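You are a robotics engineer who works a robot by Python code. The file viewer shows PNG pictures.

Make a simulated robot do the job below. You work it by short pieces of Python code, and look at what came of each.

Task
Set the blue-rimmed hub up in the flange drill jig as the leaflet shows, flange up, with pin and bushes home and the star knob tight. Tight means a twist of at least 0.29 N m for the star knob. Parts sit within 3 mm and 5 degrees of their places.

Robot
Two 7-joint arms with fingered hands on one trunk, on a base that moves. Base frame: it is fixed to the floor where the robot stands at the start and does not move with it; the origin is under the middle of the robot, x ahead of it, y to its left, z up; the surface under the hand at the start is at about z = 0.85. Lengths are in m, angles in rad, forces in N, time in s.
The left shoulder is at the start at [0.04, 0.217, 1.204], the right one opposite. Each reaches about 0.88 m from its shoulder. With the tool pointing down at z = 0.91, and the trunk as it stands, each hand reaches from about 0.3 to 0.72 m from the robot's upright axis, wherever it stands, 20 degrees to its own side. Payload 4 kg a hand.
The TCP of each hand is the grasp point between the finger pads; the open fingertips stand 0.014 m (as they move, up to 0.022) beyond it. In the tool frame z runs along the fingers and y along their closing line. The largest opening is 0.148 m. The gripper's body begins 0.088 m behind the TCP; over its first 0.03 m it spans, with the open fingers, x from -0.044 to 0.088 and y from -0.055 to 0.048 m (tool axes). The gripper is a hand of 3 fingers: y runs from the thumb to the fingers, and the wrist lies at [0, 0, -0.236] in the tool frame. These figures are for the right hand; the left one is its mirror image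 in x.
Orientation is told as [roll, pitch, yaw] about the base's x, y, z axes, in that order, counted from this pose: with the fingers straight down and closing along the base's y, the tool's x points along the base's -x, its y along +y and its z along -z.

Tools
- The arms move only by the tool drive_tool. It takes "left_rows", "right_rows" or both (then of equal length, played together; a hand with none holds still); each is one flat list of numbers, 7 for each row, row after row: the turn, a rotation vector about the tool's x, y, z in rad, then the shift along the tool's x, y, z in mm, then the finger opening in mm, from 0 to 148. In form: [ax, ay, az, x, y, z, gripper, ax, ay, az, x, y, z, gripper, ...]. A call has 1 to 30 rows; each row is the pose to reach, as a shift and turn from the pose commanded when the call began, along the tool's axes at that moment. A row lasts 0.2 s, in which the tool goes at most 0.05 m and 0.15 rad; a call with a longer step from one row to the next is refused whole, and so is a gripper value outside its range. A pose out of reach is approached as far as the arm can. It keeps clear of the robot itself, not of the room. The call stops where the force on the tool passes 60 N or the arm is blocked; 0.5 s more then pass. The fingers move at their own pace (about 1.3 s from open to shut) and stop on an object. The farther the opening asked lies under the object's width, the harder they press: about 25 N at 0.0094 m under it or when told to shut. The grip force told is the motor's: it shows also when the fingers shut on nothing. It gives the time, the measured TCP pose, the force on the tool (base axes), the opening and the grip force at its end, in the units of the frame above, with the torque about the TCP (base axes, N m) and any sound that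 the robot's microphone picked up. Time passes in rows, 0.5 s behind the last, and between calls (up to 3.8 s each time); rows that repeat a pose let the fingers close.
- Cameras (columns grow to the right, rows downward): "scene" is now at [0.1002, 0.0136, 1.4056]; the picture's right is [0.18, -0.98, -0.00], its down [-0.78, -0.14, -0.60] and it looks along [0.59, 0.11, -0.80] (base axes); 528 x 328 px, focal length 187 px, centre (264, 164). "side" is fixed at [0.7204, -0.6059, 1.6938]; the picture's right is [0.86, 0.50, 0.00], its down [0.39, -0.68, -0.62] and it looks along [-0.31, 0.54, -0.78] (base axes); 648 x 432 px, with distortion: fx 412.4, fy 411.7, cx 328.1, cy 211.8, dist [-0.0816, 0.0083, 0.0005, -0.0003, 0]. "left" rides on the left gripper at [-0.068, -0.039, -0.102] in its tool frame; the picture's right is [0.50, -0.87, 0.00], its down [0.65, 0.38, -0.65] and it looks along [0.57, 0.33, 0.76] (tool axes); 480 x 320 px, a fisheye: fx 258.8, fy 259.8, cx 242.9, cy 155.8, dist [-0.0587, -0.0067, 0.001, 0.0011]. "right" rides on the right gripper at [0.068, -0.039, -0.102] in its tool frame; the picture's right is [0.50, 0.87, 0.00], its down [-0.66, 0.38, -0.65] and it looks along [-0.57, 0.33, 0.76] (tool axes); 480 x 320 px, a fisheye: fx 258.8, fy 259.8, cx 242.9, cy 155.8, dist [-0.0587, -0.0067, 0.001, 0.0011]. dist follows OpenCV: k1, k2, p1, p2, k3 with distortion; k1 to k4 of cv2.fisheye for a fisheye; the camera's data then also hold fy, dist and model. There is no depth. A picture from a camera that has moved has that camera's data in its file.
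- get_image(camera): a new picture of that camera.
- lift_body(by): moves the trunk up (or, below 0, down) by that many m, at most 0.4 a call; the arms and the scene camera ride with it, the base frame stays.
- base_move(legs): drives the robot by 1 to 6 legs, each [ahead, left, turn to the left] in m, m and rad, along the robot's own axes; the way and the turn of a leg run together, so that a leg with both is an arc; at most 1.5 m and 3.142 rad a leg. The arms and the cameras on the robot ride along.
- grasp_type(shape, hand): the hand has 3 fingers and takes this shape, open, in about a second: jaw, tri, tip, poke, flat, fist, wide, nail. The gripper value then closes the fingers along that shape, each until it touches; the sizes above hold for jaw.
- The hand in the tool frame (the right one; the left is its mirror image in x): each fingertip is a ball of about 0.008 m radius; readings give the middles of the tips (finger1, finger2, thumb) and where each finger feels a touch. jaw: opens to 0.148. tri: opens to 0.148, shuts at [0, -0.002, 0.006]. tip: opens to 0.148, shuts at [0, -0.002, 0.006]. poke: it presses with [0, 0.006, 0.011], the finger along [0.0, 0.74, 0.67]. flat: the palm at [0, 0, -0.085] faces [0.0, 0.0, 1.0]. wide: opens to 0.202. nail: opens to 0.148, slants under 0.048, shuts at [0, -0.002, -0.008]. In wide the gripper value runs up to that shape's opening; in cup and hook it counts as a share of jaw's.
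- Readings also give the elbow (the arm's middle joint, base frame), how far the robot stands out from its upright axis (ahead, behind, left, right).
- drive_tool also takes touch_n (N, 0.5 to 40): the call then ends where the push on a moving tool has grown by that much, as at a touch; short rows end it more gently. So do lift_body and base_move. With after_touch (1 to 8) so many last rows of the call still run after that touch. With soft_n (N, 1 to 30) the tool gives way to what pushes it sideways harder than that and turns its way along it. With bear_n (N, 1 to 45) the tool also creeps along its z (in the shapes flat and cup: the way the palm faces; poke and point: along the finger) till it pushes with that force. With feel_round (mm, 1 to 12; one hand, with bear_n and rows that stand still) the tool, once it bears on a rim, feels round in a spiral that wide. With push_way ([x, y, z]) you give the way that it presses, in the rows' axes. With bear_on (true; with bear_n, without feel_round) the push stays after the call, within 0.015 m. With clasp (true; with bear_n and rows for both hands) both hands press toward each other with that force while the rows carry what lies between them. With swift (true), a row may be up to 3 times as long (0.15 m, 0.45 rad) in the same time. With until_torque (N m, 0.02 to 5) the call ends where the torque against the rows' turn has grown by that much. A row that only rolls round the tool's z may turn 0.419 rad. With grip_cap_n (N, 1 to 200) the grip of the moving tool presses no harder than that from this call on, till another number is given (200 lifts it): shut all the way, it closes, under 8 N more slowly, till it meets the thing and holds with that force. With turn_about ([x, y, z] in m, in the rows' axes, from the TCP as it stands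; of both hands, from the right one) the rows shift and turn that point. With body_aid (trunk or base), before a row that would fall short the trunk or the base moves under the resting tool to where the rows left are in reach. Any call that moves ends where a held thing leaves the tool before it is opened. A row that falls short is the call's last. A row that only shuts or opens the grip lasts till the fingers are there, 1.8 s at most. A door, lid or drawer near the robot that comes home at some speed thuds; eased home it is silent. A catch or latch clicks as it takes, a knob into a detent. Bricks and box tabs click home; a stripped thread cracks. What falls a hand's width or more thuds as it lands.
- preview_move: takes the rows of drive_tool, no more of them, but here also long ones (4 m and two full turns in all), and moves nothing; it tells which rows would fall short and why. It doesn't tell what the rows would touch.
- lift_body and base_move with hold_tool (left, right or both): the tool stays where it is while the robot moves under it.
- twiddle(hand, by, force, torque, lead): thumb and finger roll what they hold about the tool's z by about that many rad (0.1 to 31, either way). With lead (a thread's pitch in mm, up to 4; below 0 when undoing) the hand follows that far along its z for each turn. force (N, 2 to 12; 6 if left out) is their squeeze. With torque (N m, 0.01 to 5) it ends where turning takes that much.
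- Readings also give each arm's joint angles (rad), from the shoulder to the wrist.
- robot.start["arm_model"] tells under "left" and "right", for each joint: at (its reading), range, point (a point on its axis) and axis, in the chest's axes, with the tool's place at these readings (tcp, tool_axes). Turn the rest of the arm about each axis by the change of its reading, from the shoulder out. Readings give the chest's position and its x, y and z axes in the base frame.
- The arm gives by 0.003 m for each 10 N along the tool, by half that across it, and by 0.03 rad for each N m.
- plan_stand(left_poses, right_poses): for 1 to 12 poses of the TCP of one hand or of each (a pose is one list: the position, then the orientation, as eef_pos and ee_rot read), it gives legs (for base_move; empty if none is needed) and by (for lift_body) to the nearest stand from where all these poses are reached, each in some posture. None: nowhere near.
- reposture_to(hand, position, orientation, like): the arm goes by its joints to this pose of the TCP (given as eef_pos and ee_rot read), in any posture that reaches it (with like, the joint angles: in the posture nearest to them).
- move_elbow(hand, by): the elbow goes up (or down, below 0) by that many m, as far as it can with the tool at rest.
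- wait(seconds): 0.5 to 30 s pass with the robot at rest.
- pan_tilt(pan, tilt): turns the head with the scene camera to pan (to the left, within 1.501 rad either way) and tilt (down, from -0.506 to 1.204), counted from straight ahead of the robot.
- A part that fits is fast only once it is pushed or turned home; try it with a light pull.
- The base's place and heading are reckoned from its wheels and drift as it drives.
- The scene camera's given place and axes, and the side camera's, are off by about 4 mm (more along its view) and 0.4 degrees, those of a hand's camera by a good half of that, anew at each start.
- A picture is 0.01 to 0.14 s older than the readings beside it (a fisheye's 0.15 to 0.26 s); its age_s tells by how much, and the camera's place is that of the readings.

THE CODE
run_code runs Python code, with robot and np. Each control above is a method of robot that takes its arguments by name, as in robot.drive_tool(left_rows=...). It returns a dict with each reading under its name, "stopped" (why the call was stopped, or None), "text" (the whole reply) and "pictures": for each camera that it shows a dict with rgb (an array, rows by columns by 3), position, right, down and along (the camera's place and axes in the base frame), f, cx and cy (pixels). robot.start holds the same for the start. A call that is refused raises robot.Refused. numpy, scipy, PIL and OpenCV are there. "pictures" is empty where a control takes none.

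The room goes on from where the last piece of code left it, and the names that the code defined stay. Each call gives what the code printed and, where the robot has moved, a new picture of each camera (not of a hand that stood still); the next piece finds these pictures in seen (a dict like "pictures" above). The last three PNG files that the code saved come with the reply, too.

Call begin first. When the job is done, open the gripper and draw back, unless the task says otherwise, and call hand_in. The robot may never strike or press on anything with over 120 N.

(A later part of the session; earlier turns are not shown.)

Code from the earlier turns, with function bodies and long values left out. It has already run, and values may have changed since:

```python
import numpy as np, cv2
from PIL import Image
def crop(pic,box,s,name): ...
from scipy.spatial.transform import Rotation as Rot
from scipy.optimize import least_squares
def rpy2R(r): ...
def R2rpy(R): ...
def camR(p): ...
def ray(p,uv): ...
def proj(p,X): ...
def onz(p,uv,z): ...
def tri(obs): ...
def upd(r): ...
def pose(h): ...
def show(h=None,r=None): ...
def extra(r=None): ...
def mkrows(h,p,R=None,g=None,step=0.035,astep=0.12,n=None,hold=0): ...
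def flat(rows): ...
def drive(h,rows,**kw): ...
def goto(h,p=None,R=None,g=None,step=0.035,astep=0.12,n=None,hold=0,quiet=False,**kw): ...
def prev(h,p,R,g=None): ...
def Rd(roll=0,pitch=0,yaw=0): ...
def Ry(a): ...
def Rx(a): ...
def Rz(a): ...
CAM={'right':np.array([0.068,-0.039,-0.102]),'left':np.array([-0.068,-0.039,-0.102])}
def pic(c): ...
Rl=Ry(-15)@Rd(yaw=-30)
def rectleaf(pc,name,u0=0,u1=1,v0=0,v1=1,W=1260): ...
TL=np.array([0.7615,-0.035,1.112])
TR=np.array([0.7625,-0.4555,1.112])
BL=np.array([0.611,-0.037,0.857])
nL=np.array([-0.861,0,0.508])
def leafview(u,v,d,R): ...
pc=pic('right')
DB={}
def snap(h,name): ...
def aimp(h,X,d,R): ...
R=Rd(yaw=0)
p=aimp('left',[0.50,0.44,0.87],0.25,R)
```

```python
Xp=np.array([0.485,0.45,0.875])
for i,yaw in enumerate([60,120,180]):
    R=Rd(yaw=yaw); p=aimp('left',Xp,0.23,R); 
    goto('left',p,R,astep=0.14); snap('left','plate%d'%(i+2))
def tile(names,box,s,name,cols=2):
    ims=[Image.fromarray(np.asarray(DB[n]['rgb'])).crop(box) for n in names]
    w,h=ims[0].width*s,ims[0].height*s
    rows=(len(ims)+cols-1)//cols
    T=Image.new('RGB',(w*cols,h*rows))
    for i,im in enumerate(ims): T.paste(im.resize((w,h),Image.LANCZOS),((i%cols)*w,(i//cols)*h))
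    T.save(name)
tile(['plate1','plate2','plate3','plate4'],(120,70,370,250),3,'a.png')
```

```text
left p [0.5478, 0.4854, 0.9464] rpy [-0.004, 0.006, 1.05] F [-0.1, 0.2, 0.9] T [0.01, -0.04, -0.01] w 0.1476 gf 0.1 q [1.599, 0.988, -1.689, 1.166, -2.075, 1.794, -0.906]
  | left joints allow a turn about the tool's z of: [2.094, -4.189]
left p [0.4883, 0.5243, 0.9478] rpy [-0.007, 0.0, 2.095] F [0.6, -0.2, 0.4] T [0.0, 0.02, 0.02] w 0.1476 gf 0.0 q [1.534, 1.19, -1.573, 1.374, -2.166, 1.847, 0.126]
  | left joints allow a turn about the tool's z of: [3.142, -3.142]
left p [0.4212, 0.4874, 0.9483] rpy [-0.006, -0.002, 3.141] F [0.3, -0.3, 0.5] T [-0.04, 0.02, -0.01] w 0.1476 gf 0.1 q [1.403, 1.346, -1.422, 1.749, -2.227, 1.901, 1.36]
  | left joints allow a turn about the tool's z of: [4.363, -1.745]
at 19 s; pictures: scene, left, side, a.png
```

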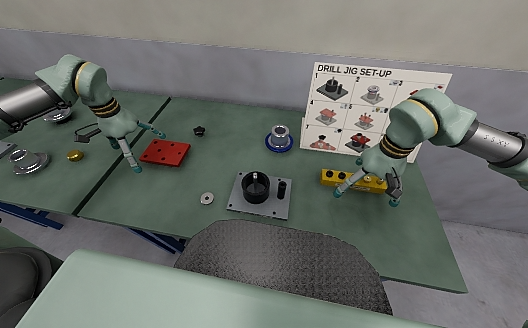

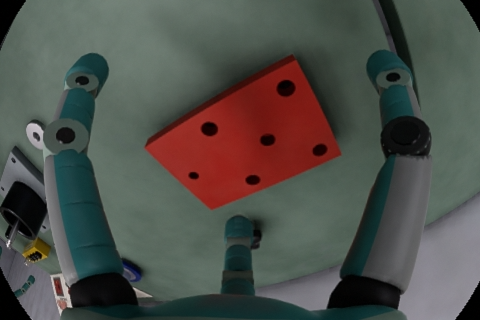

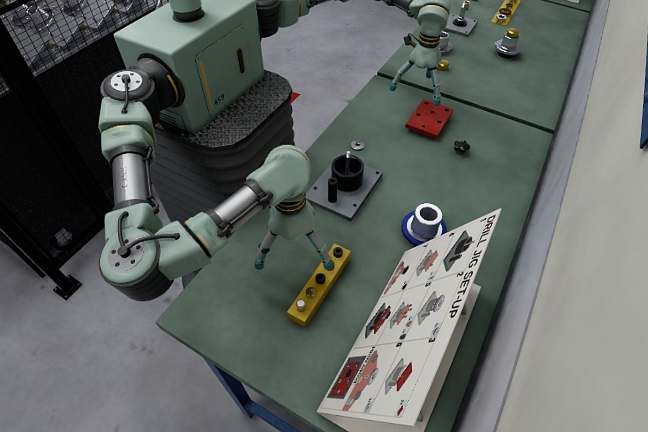

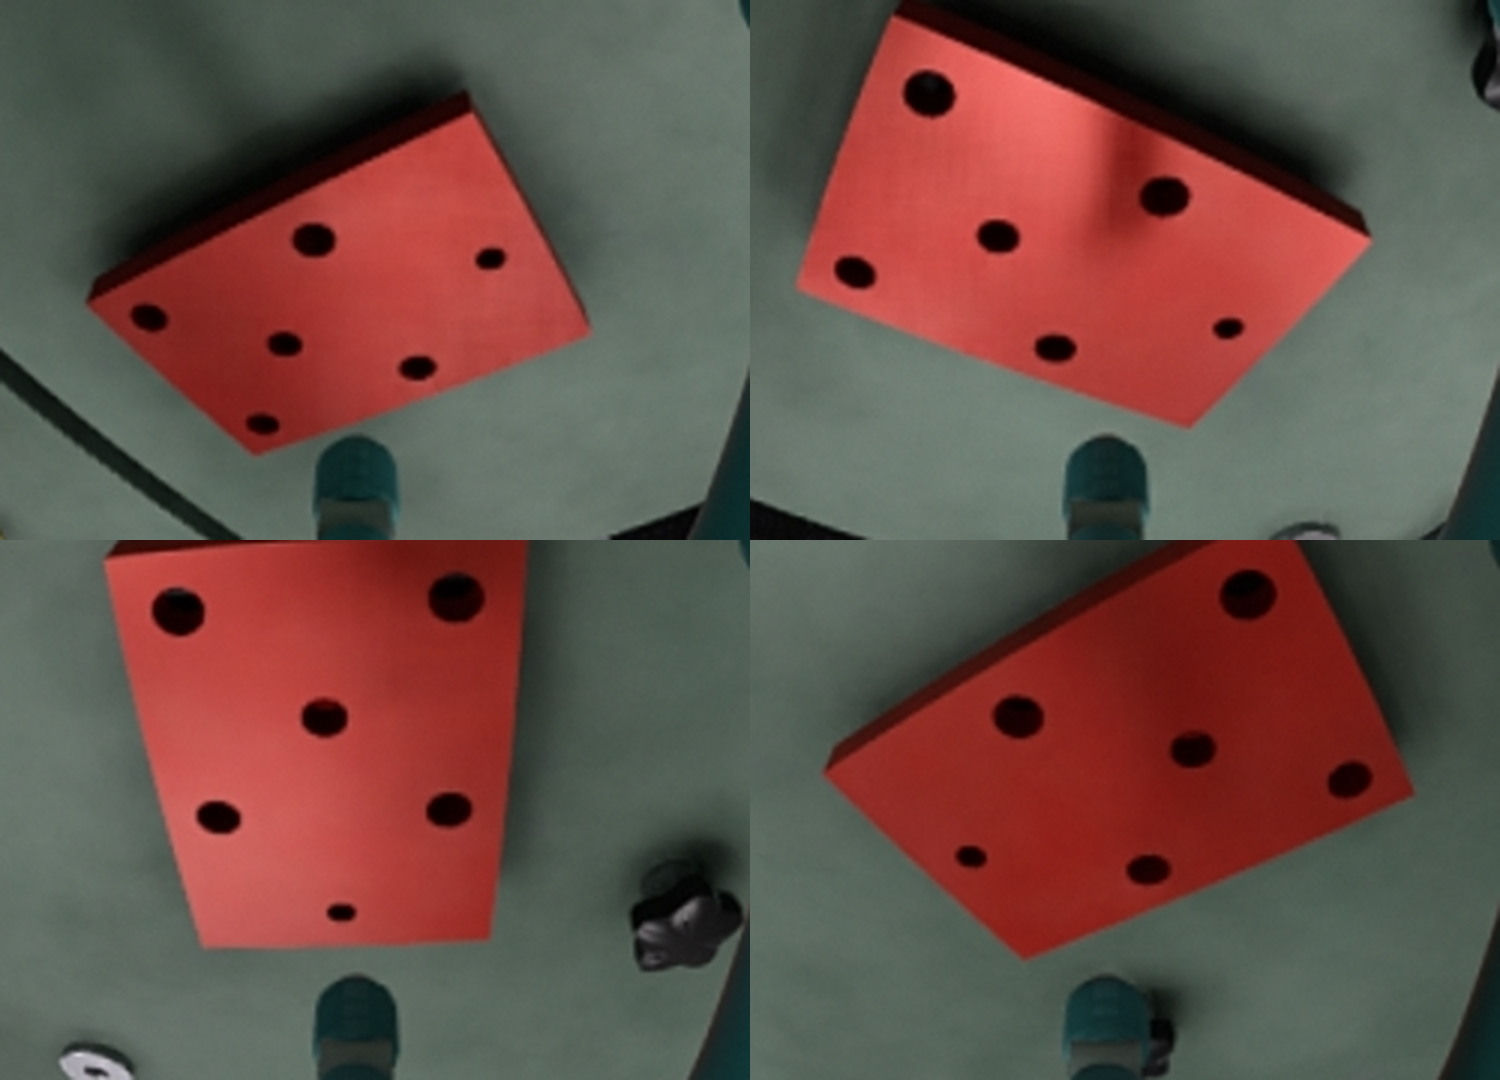

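```python
for i,(R,d) in enumerate([(Ry(18)@Rd(yaw=210),0.22),(Ry(-15)@Rd(yaw=200),0.28),(Rx(20)@Rd(yaw=120),0.22),(Rx(-15)@Rd(yaw=120),0.29)]):
    p=aimp('left',Xp,d,R)
    print('tips z',[round((p+R@np.array(t))[2],3) for t in [[0.071,0.041,0.006],[-0.071,0.041,0.006],[0,-0.082,0.006]]])
    goto('left',p,R,astep=0.14); snap('left','plate%d'%(i+5))
tile(['plate5','plate6','plate7','plate8'],(120,50,370,230),3,'a.png')
```

```text
tips z [np.float64(0.927), np.float64(0.965), np.float64(0.965)]
left p [0.4411, 0.4508, 0.9595] rpy [-0.158, -0.273, -2.597] F [0.3, 0.4, -0.3] T [0.05, 0.0, 0.02] w 0.1476 gf 0.2 q [1.506, 1.077, -1.527, 1.454, -2.342, 2.33, 1.625]
  | left joints allow a turn about the tool's z of: [4.712, -1.745]
tips z [np.float64(0.97), np.float64(0.936), np.float64(0.942)]
left p [0.3551, 0.469, 0.9569] rpy [0.093, 0.243, -2.782] F [-1.5, 0.1, 0.6] T [-0.02, 0.05, -0.02] w 0.1476 gf 0.0 q [1.21, 1.663, -1.311, 2.192, -2.168, 1.478, 2.056]
  | left joints allow a turn about the tool's z of: [5.061, -0.873]
tips z [np.float64(0.925), np.float64(0.967), np.float64(0.967)]
left p [0.4869, 0.4889, 0.9571] rpy [-0.18, -0.3, 2.117] F [0.1, 0.6, 0.8] T [0.03, 0.0, 0.02] w 0.1476 gf 0.1 q [1.518, 1.107, -1.569, 1.663, -2.621, 2.11, 0.34]
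  | left joints allow a turn about the tool's z of: [3.665, -2.793]
tips z [np.float64(0.976), np.float64(0.944), np.float64(0.944)]
left p [0.484, 0.5896, 0.9606] rpy [0.136, 0.225, 2.11] F [-0.7, 0.4, 0.3] T [-0.06, 0.0, 0.03] w 0.1476 gf 0.0 q [1.478, 1.117, -1.438, 0.796, -2.07, 2.04, -0.473]
  | left joints allow a turn about the tool's z of: [2.443, -3.665]
at 27 s; pictures: scene, left, side, a.png
```

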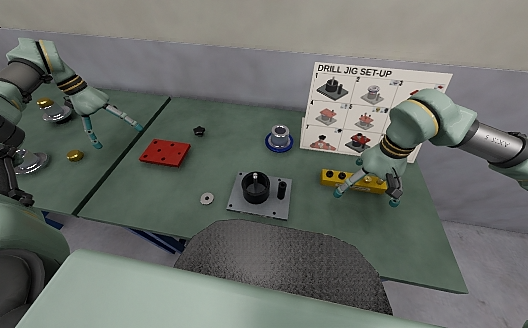

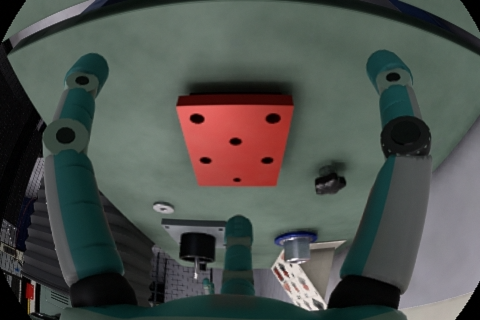

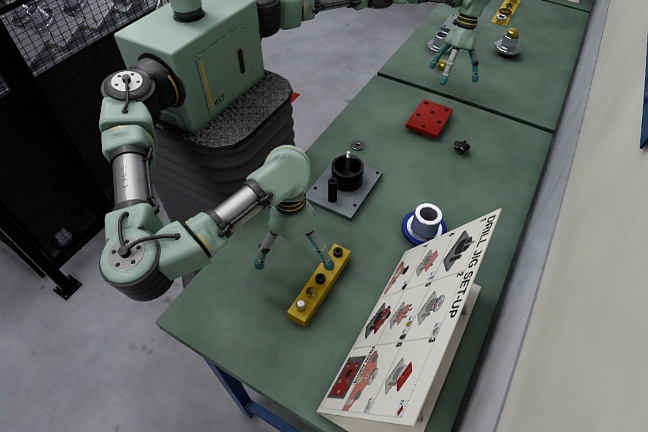

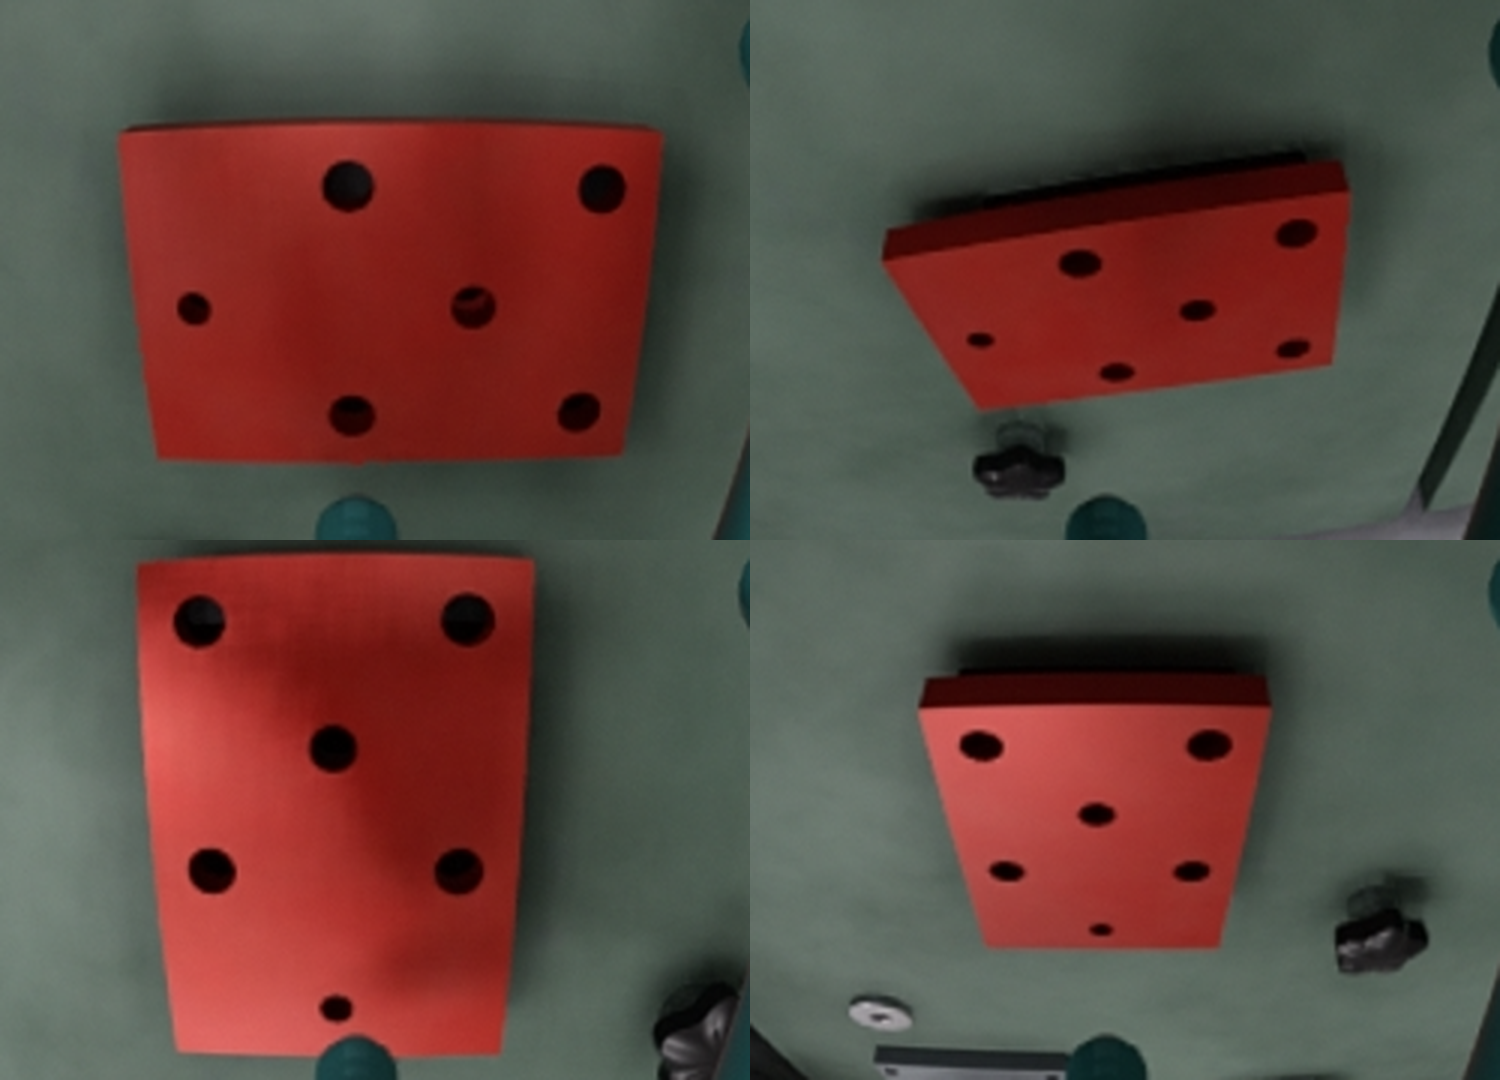

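```python
for n in ['plate%d'%i for i in range(1,9)]:
    pc=DB[n]; p_,R_=pc['tool']; print(n,R_.T@(pc['position']-p_),Rot.from_matrix(R_.T@camR(pc)).as_rotvec())
man={'plate1':dict(P=(490,258),A=(314,240),B=(417,367),C=(284,343),D=(149,317),E=(262,424)),
'plate2':dict(P=(478,328),A=(414,196),B=(305,348),C=(248,236),D=(179,93),E=(104,272)),
'plate3':dict(P=(341,372),A=(449,269),B=(218,277),C=(324,177),D=(456,57),E=(178,71)),
'plate4':dict(P=(221,317),A=(398,330),B=(268,176),C=(442,209),D=(599,239),E=(498,54))}
X0={}
for k in 'PABCDE':
    X0[k],e=tri([(DB[n],((man[n][k][0]+.5)/3-.5+120,(man[n][k][1]+.5)/3-.5+70)) for n in man]); print(k,X0[k],e)
def holecen(pc,uv,rad=14,ch=0):
    im=np.asarray(pc['rgb'])[...,ch].astype(np.float32); s=6
    x0,y0=int(round(uv[0]))-rad,int(round(uv[1]))-rad
    sub=cv2.resize(im[y0:y0+2*rad+1,x0:x0+2*rad+1],None,fx=s,fy=s,interpolation=cv2.INTER_CUBIC)
    hi=np.percentile(sub,70); lo=np.percentile(sub,2)
    m=(sub<lo+0.55*(hi-lo)).astype(np.uint8)
    cs,_=cv2.findContours(m,cv2.RETR_EXTERNAL,cv2.CHAIN_APPROX_NONE)
    c0=np.array([(uv[0]-x0+.5)*s,(uv[1]-y0+.5)*s])
    cs=[c for c in cs if len(c)>40]
    c=min(cs,key=lambda c:np.linalg.norm(c[:,0].mean(0)-c0))
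    c=cv2.convexHull(c); M=cv2.moments(c)
    pts=(c[:,0]+.5)/s-.5+[x0,y0]
    return np.array([(M['m10']/M['m00']+.5)/s-.5+x0,(M['m01']/M['m00']+.5)/s-.5+y0]),pts
OBS=[]
for n in ['plate%d'%i for i in range(1,9)]:
    for k in 'PABCDE':
        uv=proj(DB[n],X0[k])[0]; c,pts=holecen(DB[n],uv); OBS.append((n,k,c,pts))
CAL={'left':np.zeros(6),'right':np.zeros(6)}
def corr(pc,c=None):
    if c is None: c=CAL.get(pc.get('cam'),np.zeros(6))
    Rc=camR(pc); q=dict(pc); q['position']=np.array(pc['position'])+Rc@c[:3]
    R2=Rc@Rot.from_rotvec(c[3:]).as_matrix(); q['right'],q['down'],q['along']=R2.T; return q
ks='PABCDE'
def res(x):
    c=x[:6]; r=[]
    for n,k,uv,_ in OBS:
        i=ks.index(k); r+=list(proj(corr(DB[n],c),x[6+3*i:9+3*i])[0]-uv)
    return np.r_[r,c[:3]/0.003*0.4,c[3:]/0.005*0.4]
x0=np.r_[np.zeros(6),np.concatenate([X0[k] for k in ks])]
print('rms0',np.sqrt(np.mean(res(x0)**2)))
sol=least_squares(res,x0,x_scale=0.001); print('rms',np.sqrt(np.mean(sol.fun**2)),sol.x[:6])
print(sol.fun[:-6].reshape(8,6,2).mean(1))
PH={k:sol.x[6+3*i:9+3*i] for i,k in enumerate(ks)}; print(PH)
for k in ks: print(k,np.linalg.norm(PH[k]-PH['C']),np.degrees(np.arctan2(*(PH[k]-PH['C'])[[1,0]])), np.mean([np.linalg.norm([onz(corr(DB[n],sol.x[:6]),u,PH[k][2])-onz(corr(DB[n],sol.x[:6]),uv,PH[k][2]) for u in pts],axis=1).mean() for n,kk,uv,pts in OBS if kk==k])*2)
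```

```text
plate1 [-0.0685 -0.0386 -0.1016] [-0.6435  0.3716 -1.001 ]
plate2 [-0.07   -0.0393 -0.1012] [-0.6467  0.3711 -1.0034]
plate3 [-0.0694 -0.0388 -0.1033] [-0.6462  0.3735 -1.0017]
plate4 [-0.069  -0.0391 -0.1014] [-0.6472  0.3735 -1.0017]
plate5 [-0.0688 -0.037  -0.1004] [-0.6433  0.373  -0.9999]
plate6 [-0.0683 -0.0387 -0.0982] [-0.6472  0.373  -0.9999]
plate7 [-0.068  -0.0392 -0.1002] [-0.6454  0.3722 -1.0002]
plate8 [-0.0678 -0.0397 -0.1005] [-0.6466  0.3736 -1.0027]
P [0.4797 0.4032 0.8756] [4.9, 2.7, 2.3, 4.6]
A [0.5138 0.4487 0.8747] [4.5, 3.2, 2.2, 4.5]
B [0.4436 0.4475 0.8755] [6.0, 2.5, 3.1, 5.0]
C [0.478  0.483  0.8747] [5.9, 3.0, 3.3, 4.9]
D [0.5126 0.519  0.8739] [5.4, 3.3, 3.3, 4.2]
E [0.4422 0.5177 0.875 ] [6.8, 2.8, 4.1, 5.1]
rms0 3.2239236679148267
rms 0.8891312385396832 [ 0.0059  0.0031 -0.0103  0.0018 -0.0053 -0.0009]
[[ 0.0206  1.1785]
 [ 0.6075 -0.0338]
 [ 0.6986 -0.205 ]
 [ 0.09    1.1364]
 [-0.4514 -0.0856]
 [-0.0157 -0.7558]
 [-0.7761 -0.5291]
 [-0.197  -0.7146]]
{'P': array([0.4815, 0.4004, 0.8802]), 'A': array([0.5169, 0.4472, 0.8799]), 'B': array([0.4448, 0.4465, 0.8803]), 'C': array([0.4805, 0.4829, 0.8801]), 'D': array([0.5161, 0.5194, 0.8798]), 'E': array([0.4437, 0.5186, 0.8803])}
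P 0.08249386920359801 -89.3398268122427 0.010462465379387519
A 0.050963195002396426 -44.363383872488534 0.014328866074783396
B 0.05097085074981712 -134.50911034961885 0.014141321170533055
C 0.0 0.0 0.013053145165931933
D 0.051028898815957124 45.793891556223585 0.014264436132982398
E 0.051311714215986494 135.7742816880094 0.014187407143373796
at 27 s; pictures: none, as the robot has not moved
```

```python
r=robot.get_image(camera='left'); print(r.keys()); print(r['text'])
print(DB['plate8']['position'],DB['plate8']['along'],DB['plate8']['tool'][0])
for i in range(3):
    r=upd(robot.wait(seconds=0.5)); pc=pic('left'); print(r['left_eef_pos'],r['left_ee_rot'],r['robot x, y, heading'],r['chest position'],pc['position'],pc['along'],holecen(pc,proj(pc,X0['C'])[0])[0],r['time_s'])
print([o[2] for o in OBS if o[0]=='plate8' and o[1]=='C'])
print(r['text'])
```

```text
dict_keys(['stopped', 'text', 'taken', 'pictures'])
taken
[0.4847 0.6915 1.0373] [-0.0008 -0.8285 -0.5599] [0.484  0.5896 0.9606]
[0.4843, 0.5892, 0.9602] [0.135, 0.221, 2.111] [-0.0022, 0.0025, -0.0] [0.0044, 0.0011, 1.2033] [0.4842 0.6913 1.036 ] [-0.0004 -0.8267 -0.5626] [235.7729 141.0519] 27.4
[0.4842, 0.589, 0.9602] [0.135, 0.221, 2.111] [-0.0022, 0.0025, -0.0] [0.0043, 0.001, 1.2033] [0.4841 0.6912 1.0361] [-0.0006 -0.8265 -0.5628] [235.5917 141.1181] 27.9
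[0.4842, 0.589, 0.9603] [0.135, 0.221, 2.111] [-0.0022, 0.0025, -0.0] [0.0043, 0.001, 1.2033] [0.4841 0.6912 1.0361] [-0.0005 -0.8265 -0.5629] [235.5891 141.3088] 28.4
[array([235.1424, 141.1257])]
time_s: 28.4
left_eef_pos: [0.4842, 0.589, 0.9603]
left_ee_rot: [0.135, 0.221, 2.111]
left_ft_force: [-0.6, -0.1, 0.6]
left_mean force: [0.06, 0.24, -0.32]
left_torque: [0.0, 0.0, 0.01]
left_width: 0.1476
left_gripper_force: 0.1
left_shape: jaw
left_fingertips: [[-0.0714, 0.0409, 0.0066], [0.0712, 0.0413, 0.0057], [0.0004, -0.0822, 0.0064]]
left_joint angles: [1.478, 1.119, -1.436, 0.798, -2.072, 2.039, -0.469]
left_elbow: [0.2244, 0.5308, 1.1932]
right_eef_pos: [0.4131, -0.2112, 0.9532]
right_ee_rot: [-0.001, 0.003, -0.524]
right_ft_force: [0.2, 1.0, -0.3]
right_mean force: [-0.53, -0.15, -0.01]
right_torque: [0.0, -0.01, 0.0]
right_width: 0.1477
right_gripper_force: 0.0
right_shape: jaw
right_fingertips: [[0.0712, 0.0406, 0.0053], [-0.0711, 0.0417, 0.0065], [-0.0002, -0.0827, 0.0049]]
right_joint angles: [1.358, 0.836, -1.337, 2.142, -2.375, 2.112, 2.655]
right_elbow: [0.3032, -0.4676, 1.1561]
trunk travel left (down, up): [-0.375, 0.131]
robot x, y, heading: [-0.0022, 0.0025, -0.0]
stands out: [0.567, 0.276, 0.725, 0.537]
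chest position: [0.0043, 0.001, 1.2033]
chest axes: [[1.0, 0.0, -0.0041], [0.0, 1.0, -0.0012], [0.0041, 0.0012, 1.0]]
head pan, tilt: [0.182, 0.918]
at 28 s; pictures: scene, side
```

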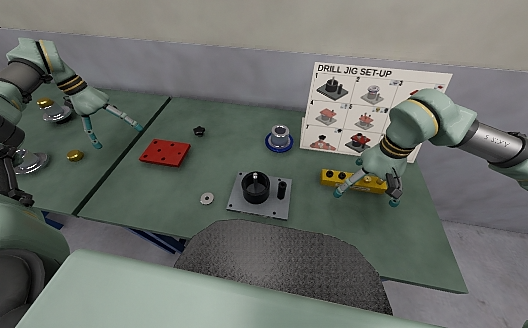

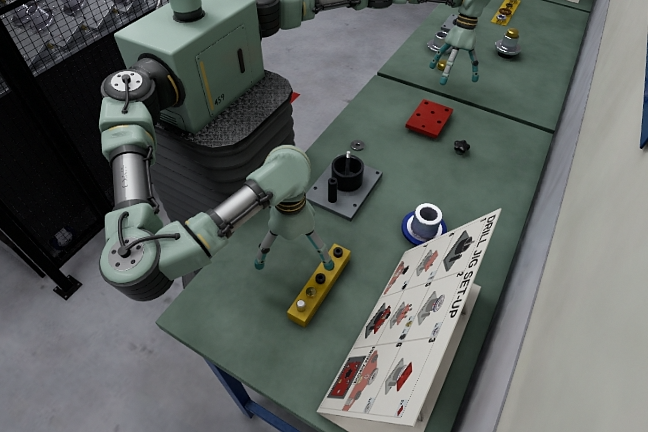

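```python
import time
def snap(h,name,w=0.8):
    if w: upd(robot.wait(seconds=w))
    pc=dict(pic(h)); 
    if h in ('left','right'): pc['tool']=pose(h)
    pc['cam']=h; DB[name]=pc; return pc
snap('left','q0')
views=[(Rd(yaw=120),0.20,(0,0)),(Rd(yaw=120),0.36,(0,0)),(Rd(yaw=180),0.34,(0,0)),(Rd(yaw=180),0.20,(0,0)),(Ry(18)@Rd(yaw=210),0.21,(0,0)),(Rd(yaw=210),0.24,(0.04,0)),(Rd(yaw=210),0.24,(0.04,0.05)),(Rd(yaw=210),0.24,(0.04,-0.05)),(Rd(yaw=130),0.25,(0,0)),(Rd(yaw=60),0.21,(0,0)),(Rd(yaw=0),0.21,(0,0)),(Rd(yaw=0),0.33,(0,0))]
t0=time.time()
for i,(R,d,o) in enumerate(views):
    p=aimp('left',Xp+[o[0],o[1],0.005],d,R)
    assert min((p+R@np.array(t))[2] for t in [[0.071,0.041,0.006],[-0.071,0.041,0.006],[0,-0.082,0.006]])>0.915
    r=goto('left',p,R,astep=0.14,quiet=True); 
    if r['stopped']: show('left'); break
    pc=snap('left','q%d'%(i+1)); p_,R_=pc['tool']; print(i,(p_-p)*1000,R_.T@(pc['position']-p_),Rot.from_matrix(R_.T@camR(pc)).as_rotvec())
print(time.time()-t0)
```

```text
0 [ 1.5173  0.6628 -0.3   ] [-0.0683 -0.0383 -0.1016] [-0.6444  0.3734 -1.0031]
1 [-1.8088 -0.9187 -0.4   ] [-0.0698 -0.0393 -0.1008] [-0.6448  0.3735 -1.0027]
2 [ 0.4  0.9 -0.3] [-0.0686 -0.0401 -0.1016] [-0.6462  0.3702 -1.0021]
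3 [-1.1 -0.7  0.4] [-0.0688 -0.0378 -0.1003] [-0.6472  0.3738 -1.0012]
4 [ 0.9913 -2.3906 -1.1982] [-0.0681 -0.0403 -0.1021] [-0.6444  0.3729 -1.0004]
5 [-0.1175  2.7858  1.4   ] [-0.0682 -0.0402 -0.1005] [-0.6454  0.3701 -1.0019]
6 [ 0.4825 -0.4142  1.3   ] [-0.0692 -0.0387 -0.1   ] [-0.6446  0.3735 -1.002 ]
7 [ 0.5825  0.1858 -2.6   ] [-0.0691 -0.0402 -0.0998] [-0.6457  0.3712 -1.0012]
8 [-1.0353 -0.3316  0.9   ] [-0.0688 -0.0395 -0.1018] [-0.6438  0.3735 -1.0002]
9 [ 1.3094 -0.6235 -0.6   ] [-0.0677 -0.0384 -0.101 ] [-0.6458  0.3732 -1.0027]
10 [-0.6  1.   1.5] [-0.0693 -0.0398 -0.1015] [-0.6452  0.3723 -1.0017]
11 [ 1.2 -0.6  2.6] [-0.0674 -0.04   -0.0998] [-0.6459  0.3724 -1.0025]
49.56123948097229
at 59 s; pictures: scene, left, side
```

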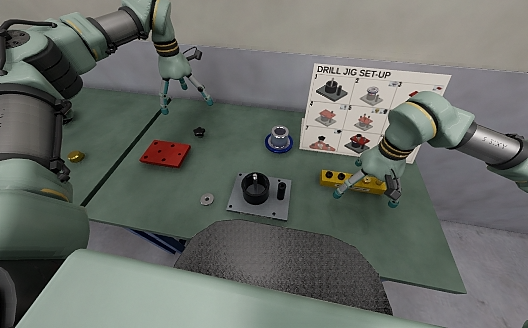

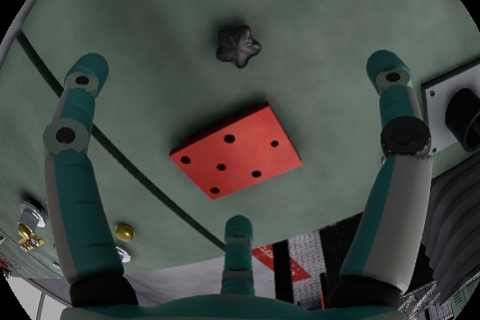

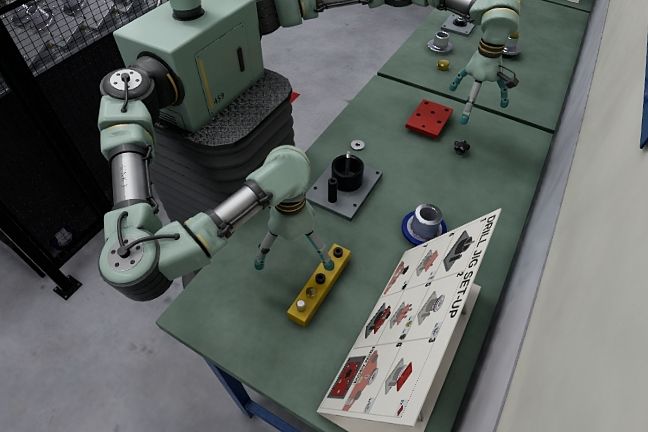

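```python
CAL['left']=sol.x[:6].copy()
OBS=[]
names=['q%d'%i for i in range(13)]
for n in names:
    for k in ks:
        uv=proj(corr(DB[n]),PH[k])[0]
        try: c,pts=holecen(DB[n],uv,rad=13 if np.linalg.norm(DB[n]['position']-PH[k])<0.27 else 8)
        except Exception as e: continue
        if np.linalg.norm(c-uv)<4: OBS.append((n,k,c,pts))
print(len(OBS))
def res(x):
    c=x[:6]; r=[]
    for n,k,uv,_ in OBS:
        i=ks.index(k); r+=list(proj(corr(DB[n],c),x[6+3*i:9+3*i])[0]-uv)
    return np.r_[r,c[:3]/0.004*0.3,c[3:]/0.005*0.3]
sol=least_squares(res,sol.x,x_scale=0.001,loss='soft_l1',f_scale=0.5); print('rms',np.sqrt(np.mean(sol.fun**2)),sol.x[:6])
rr=sol.fun[:-6].reshape(-1,2)
for n in names:
    e=np.array([r for r,o in zip(rr,OBS) if o[0]==n]); print(n,len(e),e.mean(0),e.std(0))
PH={k:sol.x[6+3*i:9+3*i] for i,k in enumerate(ks)}; print(PH)
for k in ks: print(k,np.linalg.norm(PH[k]-PH['C']),np.degrees(np.arctan2(*(PH[k]-PH['C'])[[1,0]])))
```

```text
75
rms 0.5729139714312508 [ 0.0034 -0.0004 -0.0006 -0.008   0.0015  0.0083]
q0 6 [-0.4023  0.6189] [0.0958 0.1976]
q1 6 [-0.2465 -1.3004] [0.1547 0.0633]
q2 6 [0.24   0.3231] [0.0813 0.1329]
q3 6 [-0.2467 -0.2671] [0.0595 0.1128]
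q4 6 [ 1.6499 -0.3803] [0.2414 0.1149]
q5 6 [-0.2461  0.2015] [0.117 0.17 ]
q6 6 [-0.707   0.1631] [0.1412 0.2341]
q7 6 [ 0.1012 -0.0363] [0.0666 0.1489]
q8 3 [0.1248 0.7074] [0.0838 0.0738]
q9 6 [ 0.0293 -0.1178] [0.0964 0.1564]
q10 6 [ 0.457  -0.0557] [0.2923 0.0517]
q11 6 [-0.1297  0.8799] [0.0911 0.3575]
q12 6 [ 0.3722 -0.5563] [0.0876 0.1295]
{'P': array([0.4795, 0.4023, 0.8788]), 'A': array([0.5147, 0.4467, 0.8784]), 'B': array([0.4448, 0.4472, 0.8785]), 'C': array([0.4801, 0.4817, 0.8786]), 'D': array([0.515 , 0.5165, 0.8783]), 'E': array([0.4453, 0.5168, 0.8783])}
P 0.07944900384224529 -90.43045493222415
A 0.04921622620564984 -45.33067320491189
B 0.04932622417789765 -135.57607558060357
C 0.0 0.0
D 0.04932152535644236 44.87583491673215
E 0.04938780815286716 134.75559933114891
at 59 s; pictures: none, as the robot has not moved
```

```python
def mount(h):
    L=[pc for pc in DB.values() if pc.get('cam')==h]
    t=np.mean([pc['tool'][1].T@(pc['position']-pc['tool'][0]) for pc in L],0)
    Rm=Rot.from_matrix([pc['tool'][1].T@camR(pc) for pc in L]).mean().as_matrix()
    return t,Rm
MT={'left':mount('left')}; print(MT['left'])
def blend(pc,w):
    t,Rm=MT[pc['cam']]; p_,R_=pc['tool']; q=dict(pc)
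    q['position']=(1-w)*pc['position']+w*(p_+R_@t)
    R2=Rot.from_matrix([camR(pc),R_@Rm]).mean([1-w+1e-9,w+1e-9]).as_matrix(); q['right'],q['down'],q['along']=R2.T; return q
for w in [0,0.3,0.5,0.7,1]:
    B={n:blend(DB[n],w) for n in names}
    def res(x):
        c=x[:6]; r=[]; Q={n:corr(B[n],c) for n in names}
        for n,k,uv,_ in OBS:
            i=ks.index(k); r+=list(proj(Q[n],x[6+3*i:9+3*i])[0]-uv)
        return np.r_[r,c[:3]/0.003*1.0,c[3:]/0.004*1.0]
    s2=least_squares(res,sol.x,x_scale=0.001); print(w,'rms',np.sqrt(np.mean(s2.fun**2)),s2.x[:6],s2.x[15:18],np.linalg.norm(s2.x[15:18]-s2.x[6:9]))
```

```text
(array([-0.0687, -0.0392, -0.1008]), array([[ 0.4995,  0.6554,  0.5665],
       [-0.8663,  0.3777,  0.3268],
       [ 0.0002, -0.654 ,  0.7565]]))
0 rms 0.5891589570566427 [ 0.0037 -0.0003 -0.0009 -0.0061  0.0005  0.0032] [0.4799 0.4816 0.8781] 0.07976944379763605
0.3 rms 0.4758731197863074 [ 0.0036  0.0006 -0.0018 -0.0047  0.0016  0.003 ] [0.48   0.4817 0.8789] 0.07991397887991616
0.5 rms 0.43274707739007157 [ 0.0035  0.0012 -0.0025 -0.0038  0.0023  0.0028] [0.4801 0.4818 0.8794] 0.08002076972869651
0.7 rms 0.42521339164497296 [ 0.0034  0.0017 -0.0032 -0.0028  0.003   0.0027] [0.4802 0.4819 0.8799] 0.08013582965548058
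1 rms 0.48155876513477625 [ 0.0033  0.0026 -0.0043 -0.0014  0.004   0.0025] [0.4803 0.482  0.8807] 0.0803237719086635
at 59 s; pictures: none, as the robot has not moved
```

```python
w=0.6; B={n:blend(DB[n],w) for n in names}; s2=least_squares(res,sol.x,x_scale=0.001); CAL['left']=s2.x[:6].copy(); PH={k:s2.x[6+3*i:9+3*i] for i,k in enumerate(ks)}; print(CAL,PH)
def V(n):
    pc=DB[n] if isinstance(n,str) else n
    if pc.get('cam') in MT: pc=blend(pc,0.6)
    return corr(pc)
goto('right',[0.42,-0.30,1.08],Rd(yaw=-30),quiet=True)
Xj=np.array([0.38,0.08,0.92])
TIPS=[[0.071,0.041,0.006],[-0.071,0.041,0.006],[0,-0.082,0.006]]
for i,(R,d) in enumerate([(Rd(yaw=0),0.25),(Rd(yaw=60),0.25),(Rd(yaw=120),0.25),(Rd(yaw=-40),0.25)]):
    p=aimp('left',Xj,d,R); print(p)
    r=goto('left',p,R,astep=0.14); 
    if r['stopped']: break
    snap('left','j%d'%i)
tile(['j0','j1','j2','j3'],(120,30,370,230),3,'a.png')
```

```text
{'left': array([ 0.0035,  0.0014, -0.0029, -0.0033,  0.0026,  0.0028]), 'right': array([0., 0., 0., 0., 0., 0.])} {'P': array([0.4801, 0.4018, 0.8797]), 'A': array([0.5151, 0.4469, 0.8795]), 'B': array([0.445 , 0.4468, 0.8795]), 'C': array([0.4801, 0.4818, 0.8797]), 'D': array([0.5151, 0.517 , 0.8794]), 'E': array([0.445 , 0.5169, 0.8794])}
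[0.4545 0.0365 1.008 ]
left p [0.4542, 0.0393, 1.0057] rpy [-0.003, -0.001, -0.002] F [-0.3, 0.8, -0.2] T [0.06, 0.02, -0.02] w 0.1476 gf 0.0 q [1.656, 0.353, -1.567, 1.827, -2.11, 1.922, -0.719]
  | left joints allow a turn about the tool's z of: [2.269, -4.189]
[0.4549 0.1228 1.008 ]
left p [0.4537, 0.1223, 1.0082] rpy [0.0, 0.004, 1.052] F [0.2, 0.3, 0.4] T [-0.01, 0.03, 0.03] w 0.1476 gf 0.0 q [1.567, 0.569, -1.436, 1.936, -2.239, 2.089, 0.14]
  | left joints allow a turn about the tool's z of: [3.316, -3.316]
[0.3804 0.1663 1.008 ]
left p [0.3795, 0.1677, 1.0085] rpy [-0.005, 0.003, 2.09] F [-0.5, -0.3, -0.1] T [-0.01, -0.01, 0.0] w 0.1476 gf 0.0 q [1.415, 0.71, -1.211, 2.251, -2.374, 2.337, 1.18]
  | left joints allow a turn about the tool's z of: [4.538, -2.269]
[ 0.4091 -0.0012  1.008 ]
left p [0.4107, -0.0029, 1.0082] rpy [0.0, -0.001, -0.698] F [-0.6, 0.0, -0.1] T [-0.03, 0.02, -0.02] w 0.1476 gf 0.1 q [1.714, 0.253, -1.611, 1.908, -2.026, 1.84, -1.201]
  | left joints allow a turn about the tool's z of: [1.745, -4.712]
at 76 s; pictures: scene, right, left, side, a.png
```

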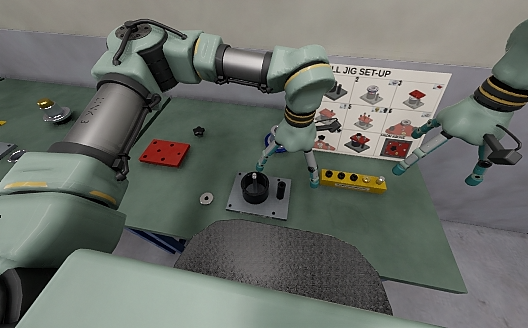

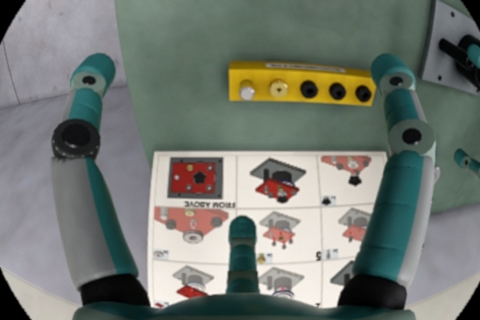

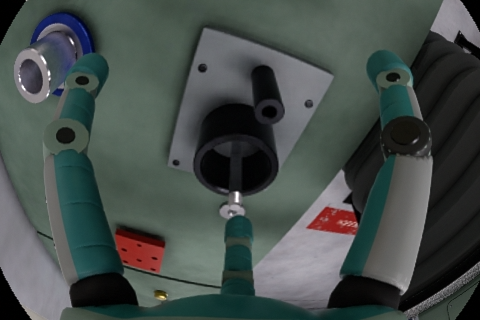

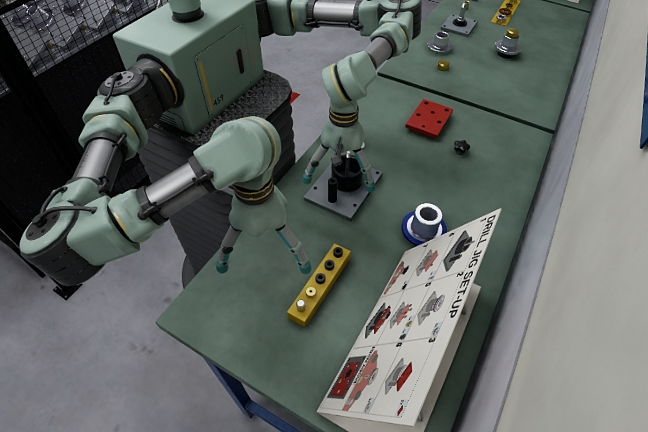

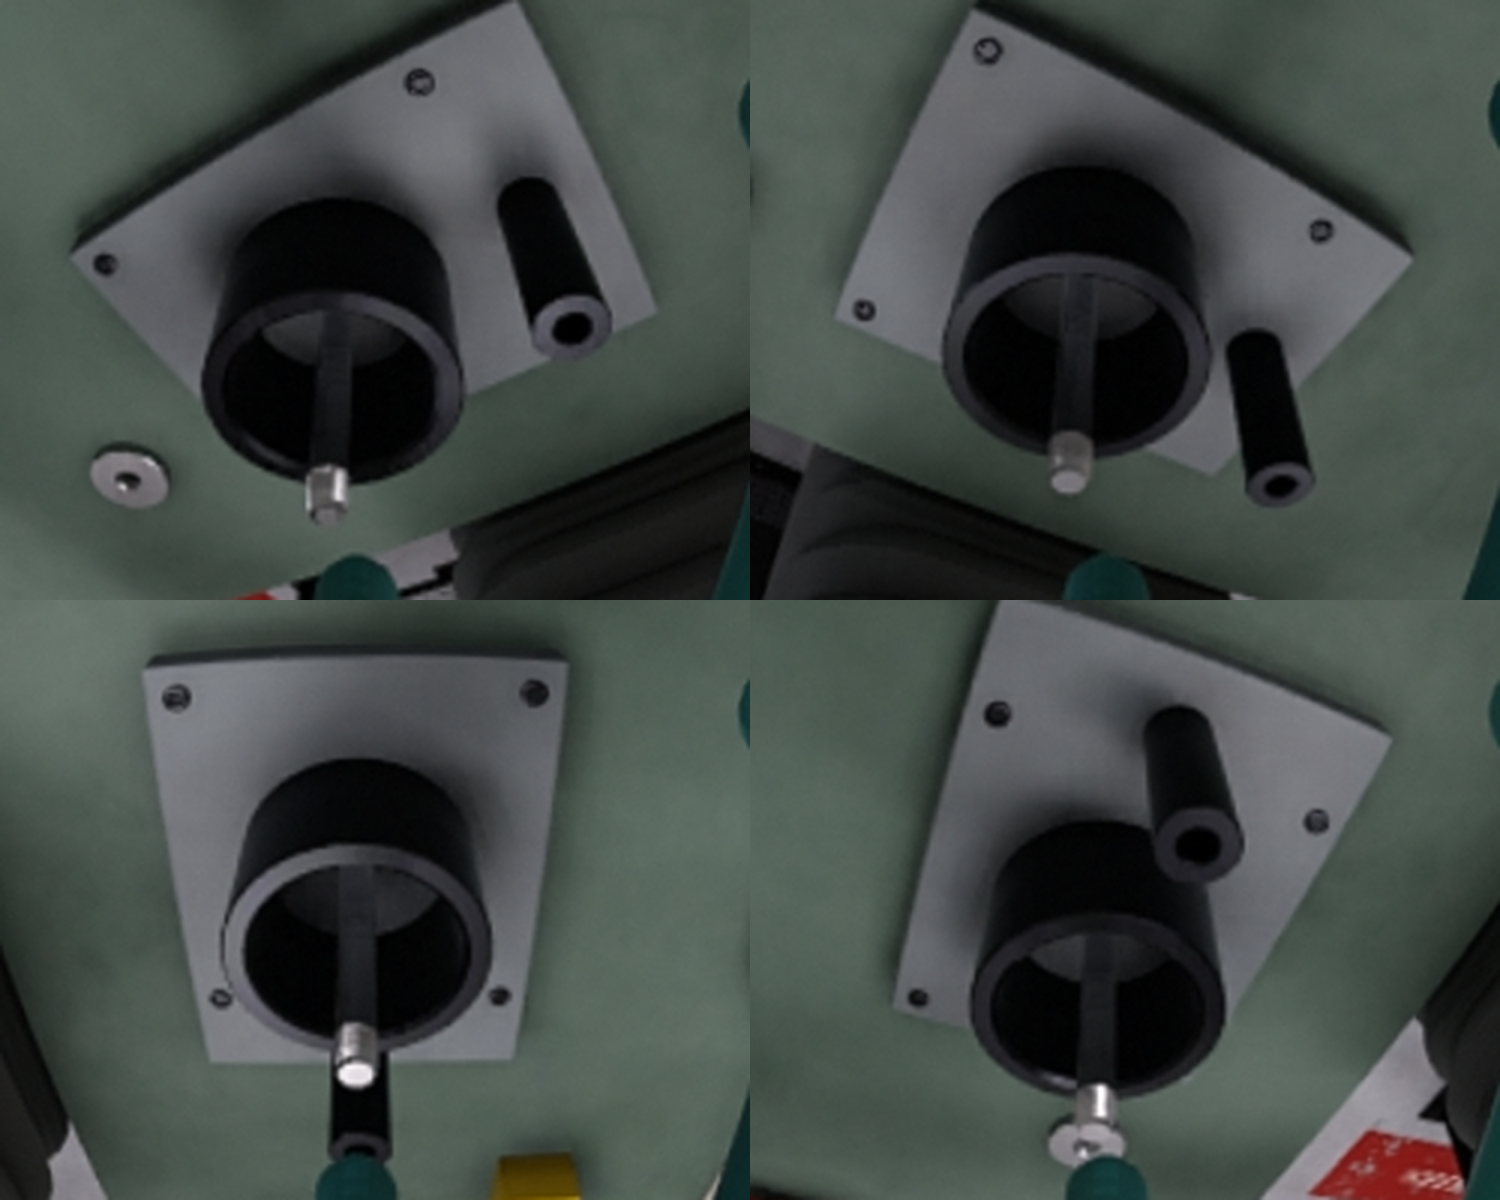

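```python
def T2(u,v,box=(120,30),s=3,w=750,h=600): return (((u%w)+.5)/s-.5+box[0],((v%h)+.5)/s-.5+box[1])
J={}
for k,L in dict(stud=[('j0',326,515),('j1',1067,481),('j2',355,1072)],post=[('j0',571,327),('j1',1279,484),('j3',1197,845)],
  s1=[('j0',419,82),('j1',1322,231),('j2',499,995),('j3',997,713)],s2=[('j0',105,264),('j1',988,50),('j2',534,692),('j3',918,997)],s3=[('j1',864,310),('j2',176,697)],s4=[('j2',221,997),('j3',1316,821)],
  c1=[('j0',657,310),('j1',1216,475),('j2',209,1062),('j3',1392,740)],c2=[('j0',70,257),('j1',972,10),('j2',569,661),('j3',893,1010)]).items():
    J[k],e=tri([(V(n),T2(u,v)) for n,u,v in L]); print(k,J[k],e)
def circ(c,r,n=60,R=None):
    a=np.linspace(0,2*np.pi,n); L=np.stack([r*np.cos(a),r*np.sin(a),0*a],1)
    if R is not None: L=L@R.T
    return np.array(c)+L
def over(n,curves,box,s,gamma=1.0,dots=False):
    pc=V(n); im=Image.fromarray(np.asarray(pc['rgb'])).crop(box); im=np.array(im.resize((im.width*s,im.height*s),Image.LANCZOS))
    if gamma!=1: im=(255*(im/255.)**gamma).astype(np.uint8)
    cols=[(255,255,0),(0,255,255),(255,0,255),(0,255,0),(255,128,0),(255,255,255)]
    for i,c in enumerate(curves):
        uv=(proj(pc,c)-box[:2]+.5)*s-.5
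        for q in uv:
            if np.all(np.abs(q)<5000): cv2.circle(im,tuple(int(round(x)) for x in q),1,cols[i%6],-1)
    return im
def grid(ims,name,cols=2):
    h=max(i.shape[0] for i in ims); w=max(i.shape[1] for i in ims); rows=(len(ims)+cols-1)//cols
    T=np.zeros((h*rows,w*cols,3),np.uint8)
    for i,im in enumerate(ims): T[(i//cols)*h:(i//cols)*h+im.shape[0],(i%cols)*w:(i%cols)*w+im.shape[1]]=im
    Image.fromarray(T).save(name)
# nest outer rim fit
pts={'j0':[(201,385),(465,390),(335,291),(240,325),(430,325)],'j1':[(942,352),(1211,355),(1078,254),(1030,451)],'j2':[(220,945),(493,945),(357,844)],'j3':[(970,1005),(1226,1005),(1098,913),(1060,1092)]}
def fitcirc(pts,x0,conv=lambda u,v:(u,v)):
    def f(x): return [np.linalg.norm(onz(V(n),conv(*uv),x[2])[:2]-x[:2])-x[3] for n in pts for uv in pts[n]]
    s=least_squares(f,x0,x_scale=0.001); print(s.x,'res mm',np.abs(s.fun).max()*1000); return s.x
nest=fitcirc(pts,[0.38,0.09,0.92,0.04],T2)
pts={'j0':[(223,387),(436,390),(335,309)],'j1':[(966,353),(1187,356),(1078,272)],'j2':[(244,945),(469,945),(357,864)],'j3':[(992,1005),(1204,1005),(1098,934)]}
nesti=fitcirc(pts,[0.38,0.09,0.92,0.04],T2)
cv=[circ(nest[:3],nest[3]),circ(nesti[:3],nesti[3]),circ(J['post'],0.011,24),circ(J['post'],0.005,12),circ(J['stud'],0.004,12),circ(J['stud']-[0,0,0.015],0.005,12)]
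grid([over(n,cv,(150,70,330,230),4,0.6) for n in ['j0','j1','j2','j3']],'a.png')
```

```text
stud [0.38   0.0921 0.9731] [0.4, 0.4, 0.4]
post [0.38   0.0117 0.9397] [0.3, 0.2, 0.3]
s1 [0.4402 0.0235 0.8681] [0.7, 0.6, 0.6, 0.3]
s2 [0.4401 0.1599 0.868 ] [0.7, 0.5, 0.5, 0.5]
s3 [0.3194 0.1596 0.8677] [0.1, 0.1]
s4 [0.3195 0.0236 0.868 ] [0.1, 0.1]
c1 [ 0.3091 -0.0181  0.8673] [1.2, 1.4, 1.3, 0.9]
c2 [0.4505 0.1714 0.8676] [0.5, 0.7, 0.6, 1.3]
[0.3797 0.0913 0.9251 0.0424] res mm 1.512472739158846
[0.3801 0.0919 0.9251 0.0352] res mm 1.6510733979673078
at 76 s; pictures: a.png
```

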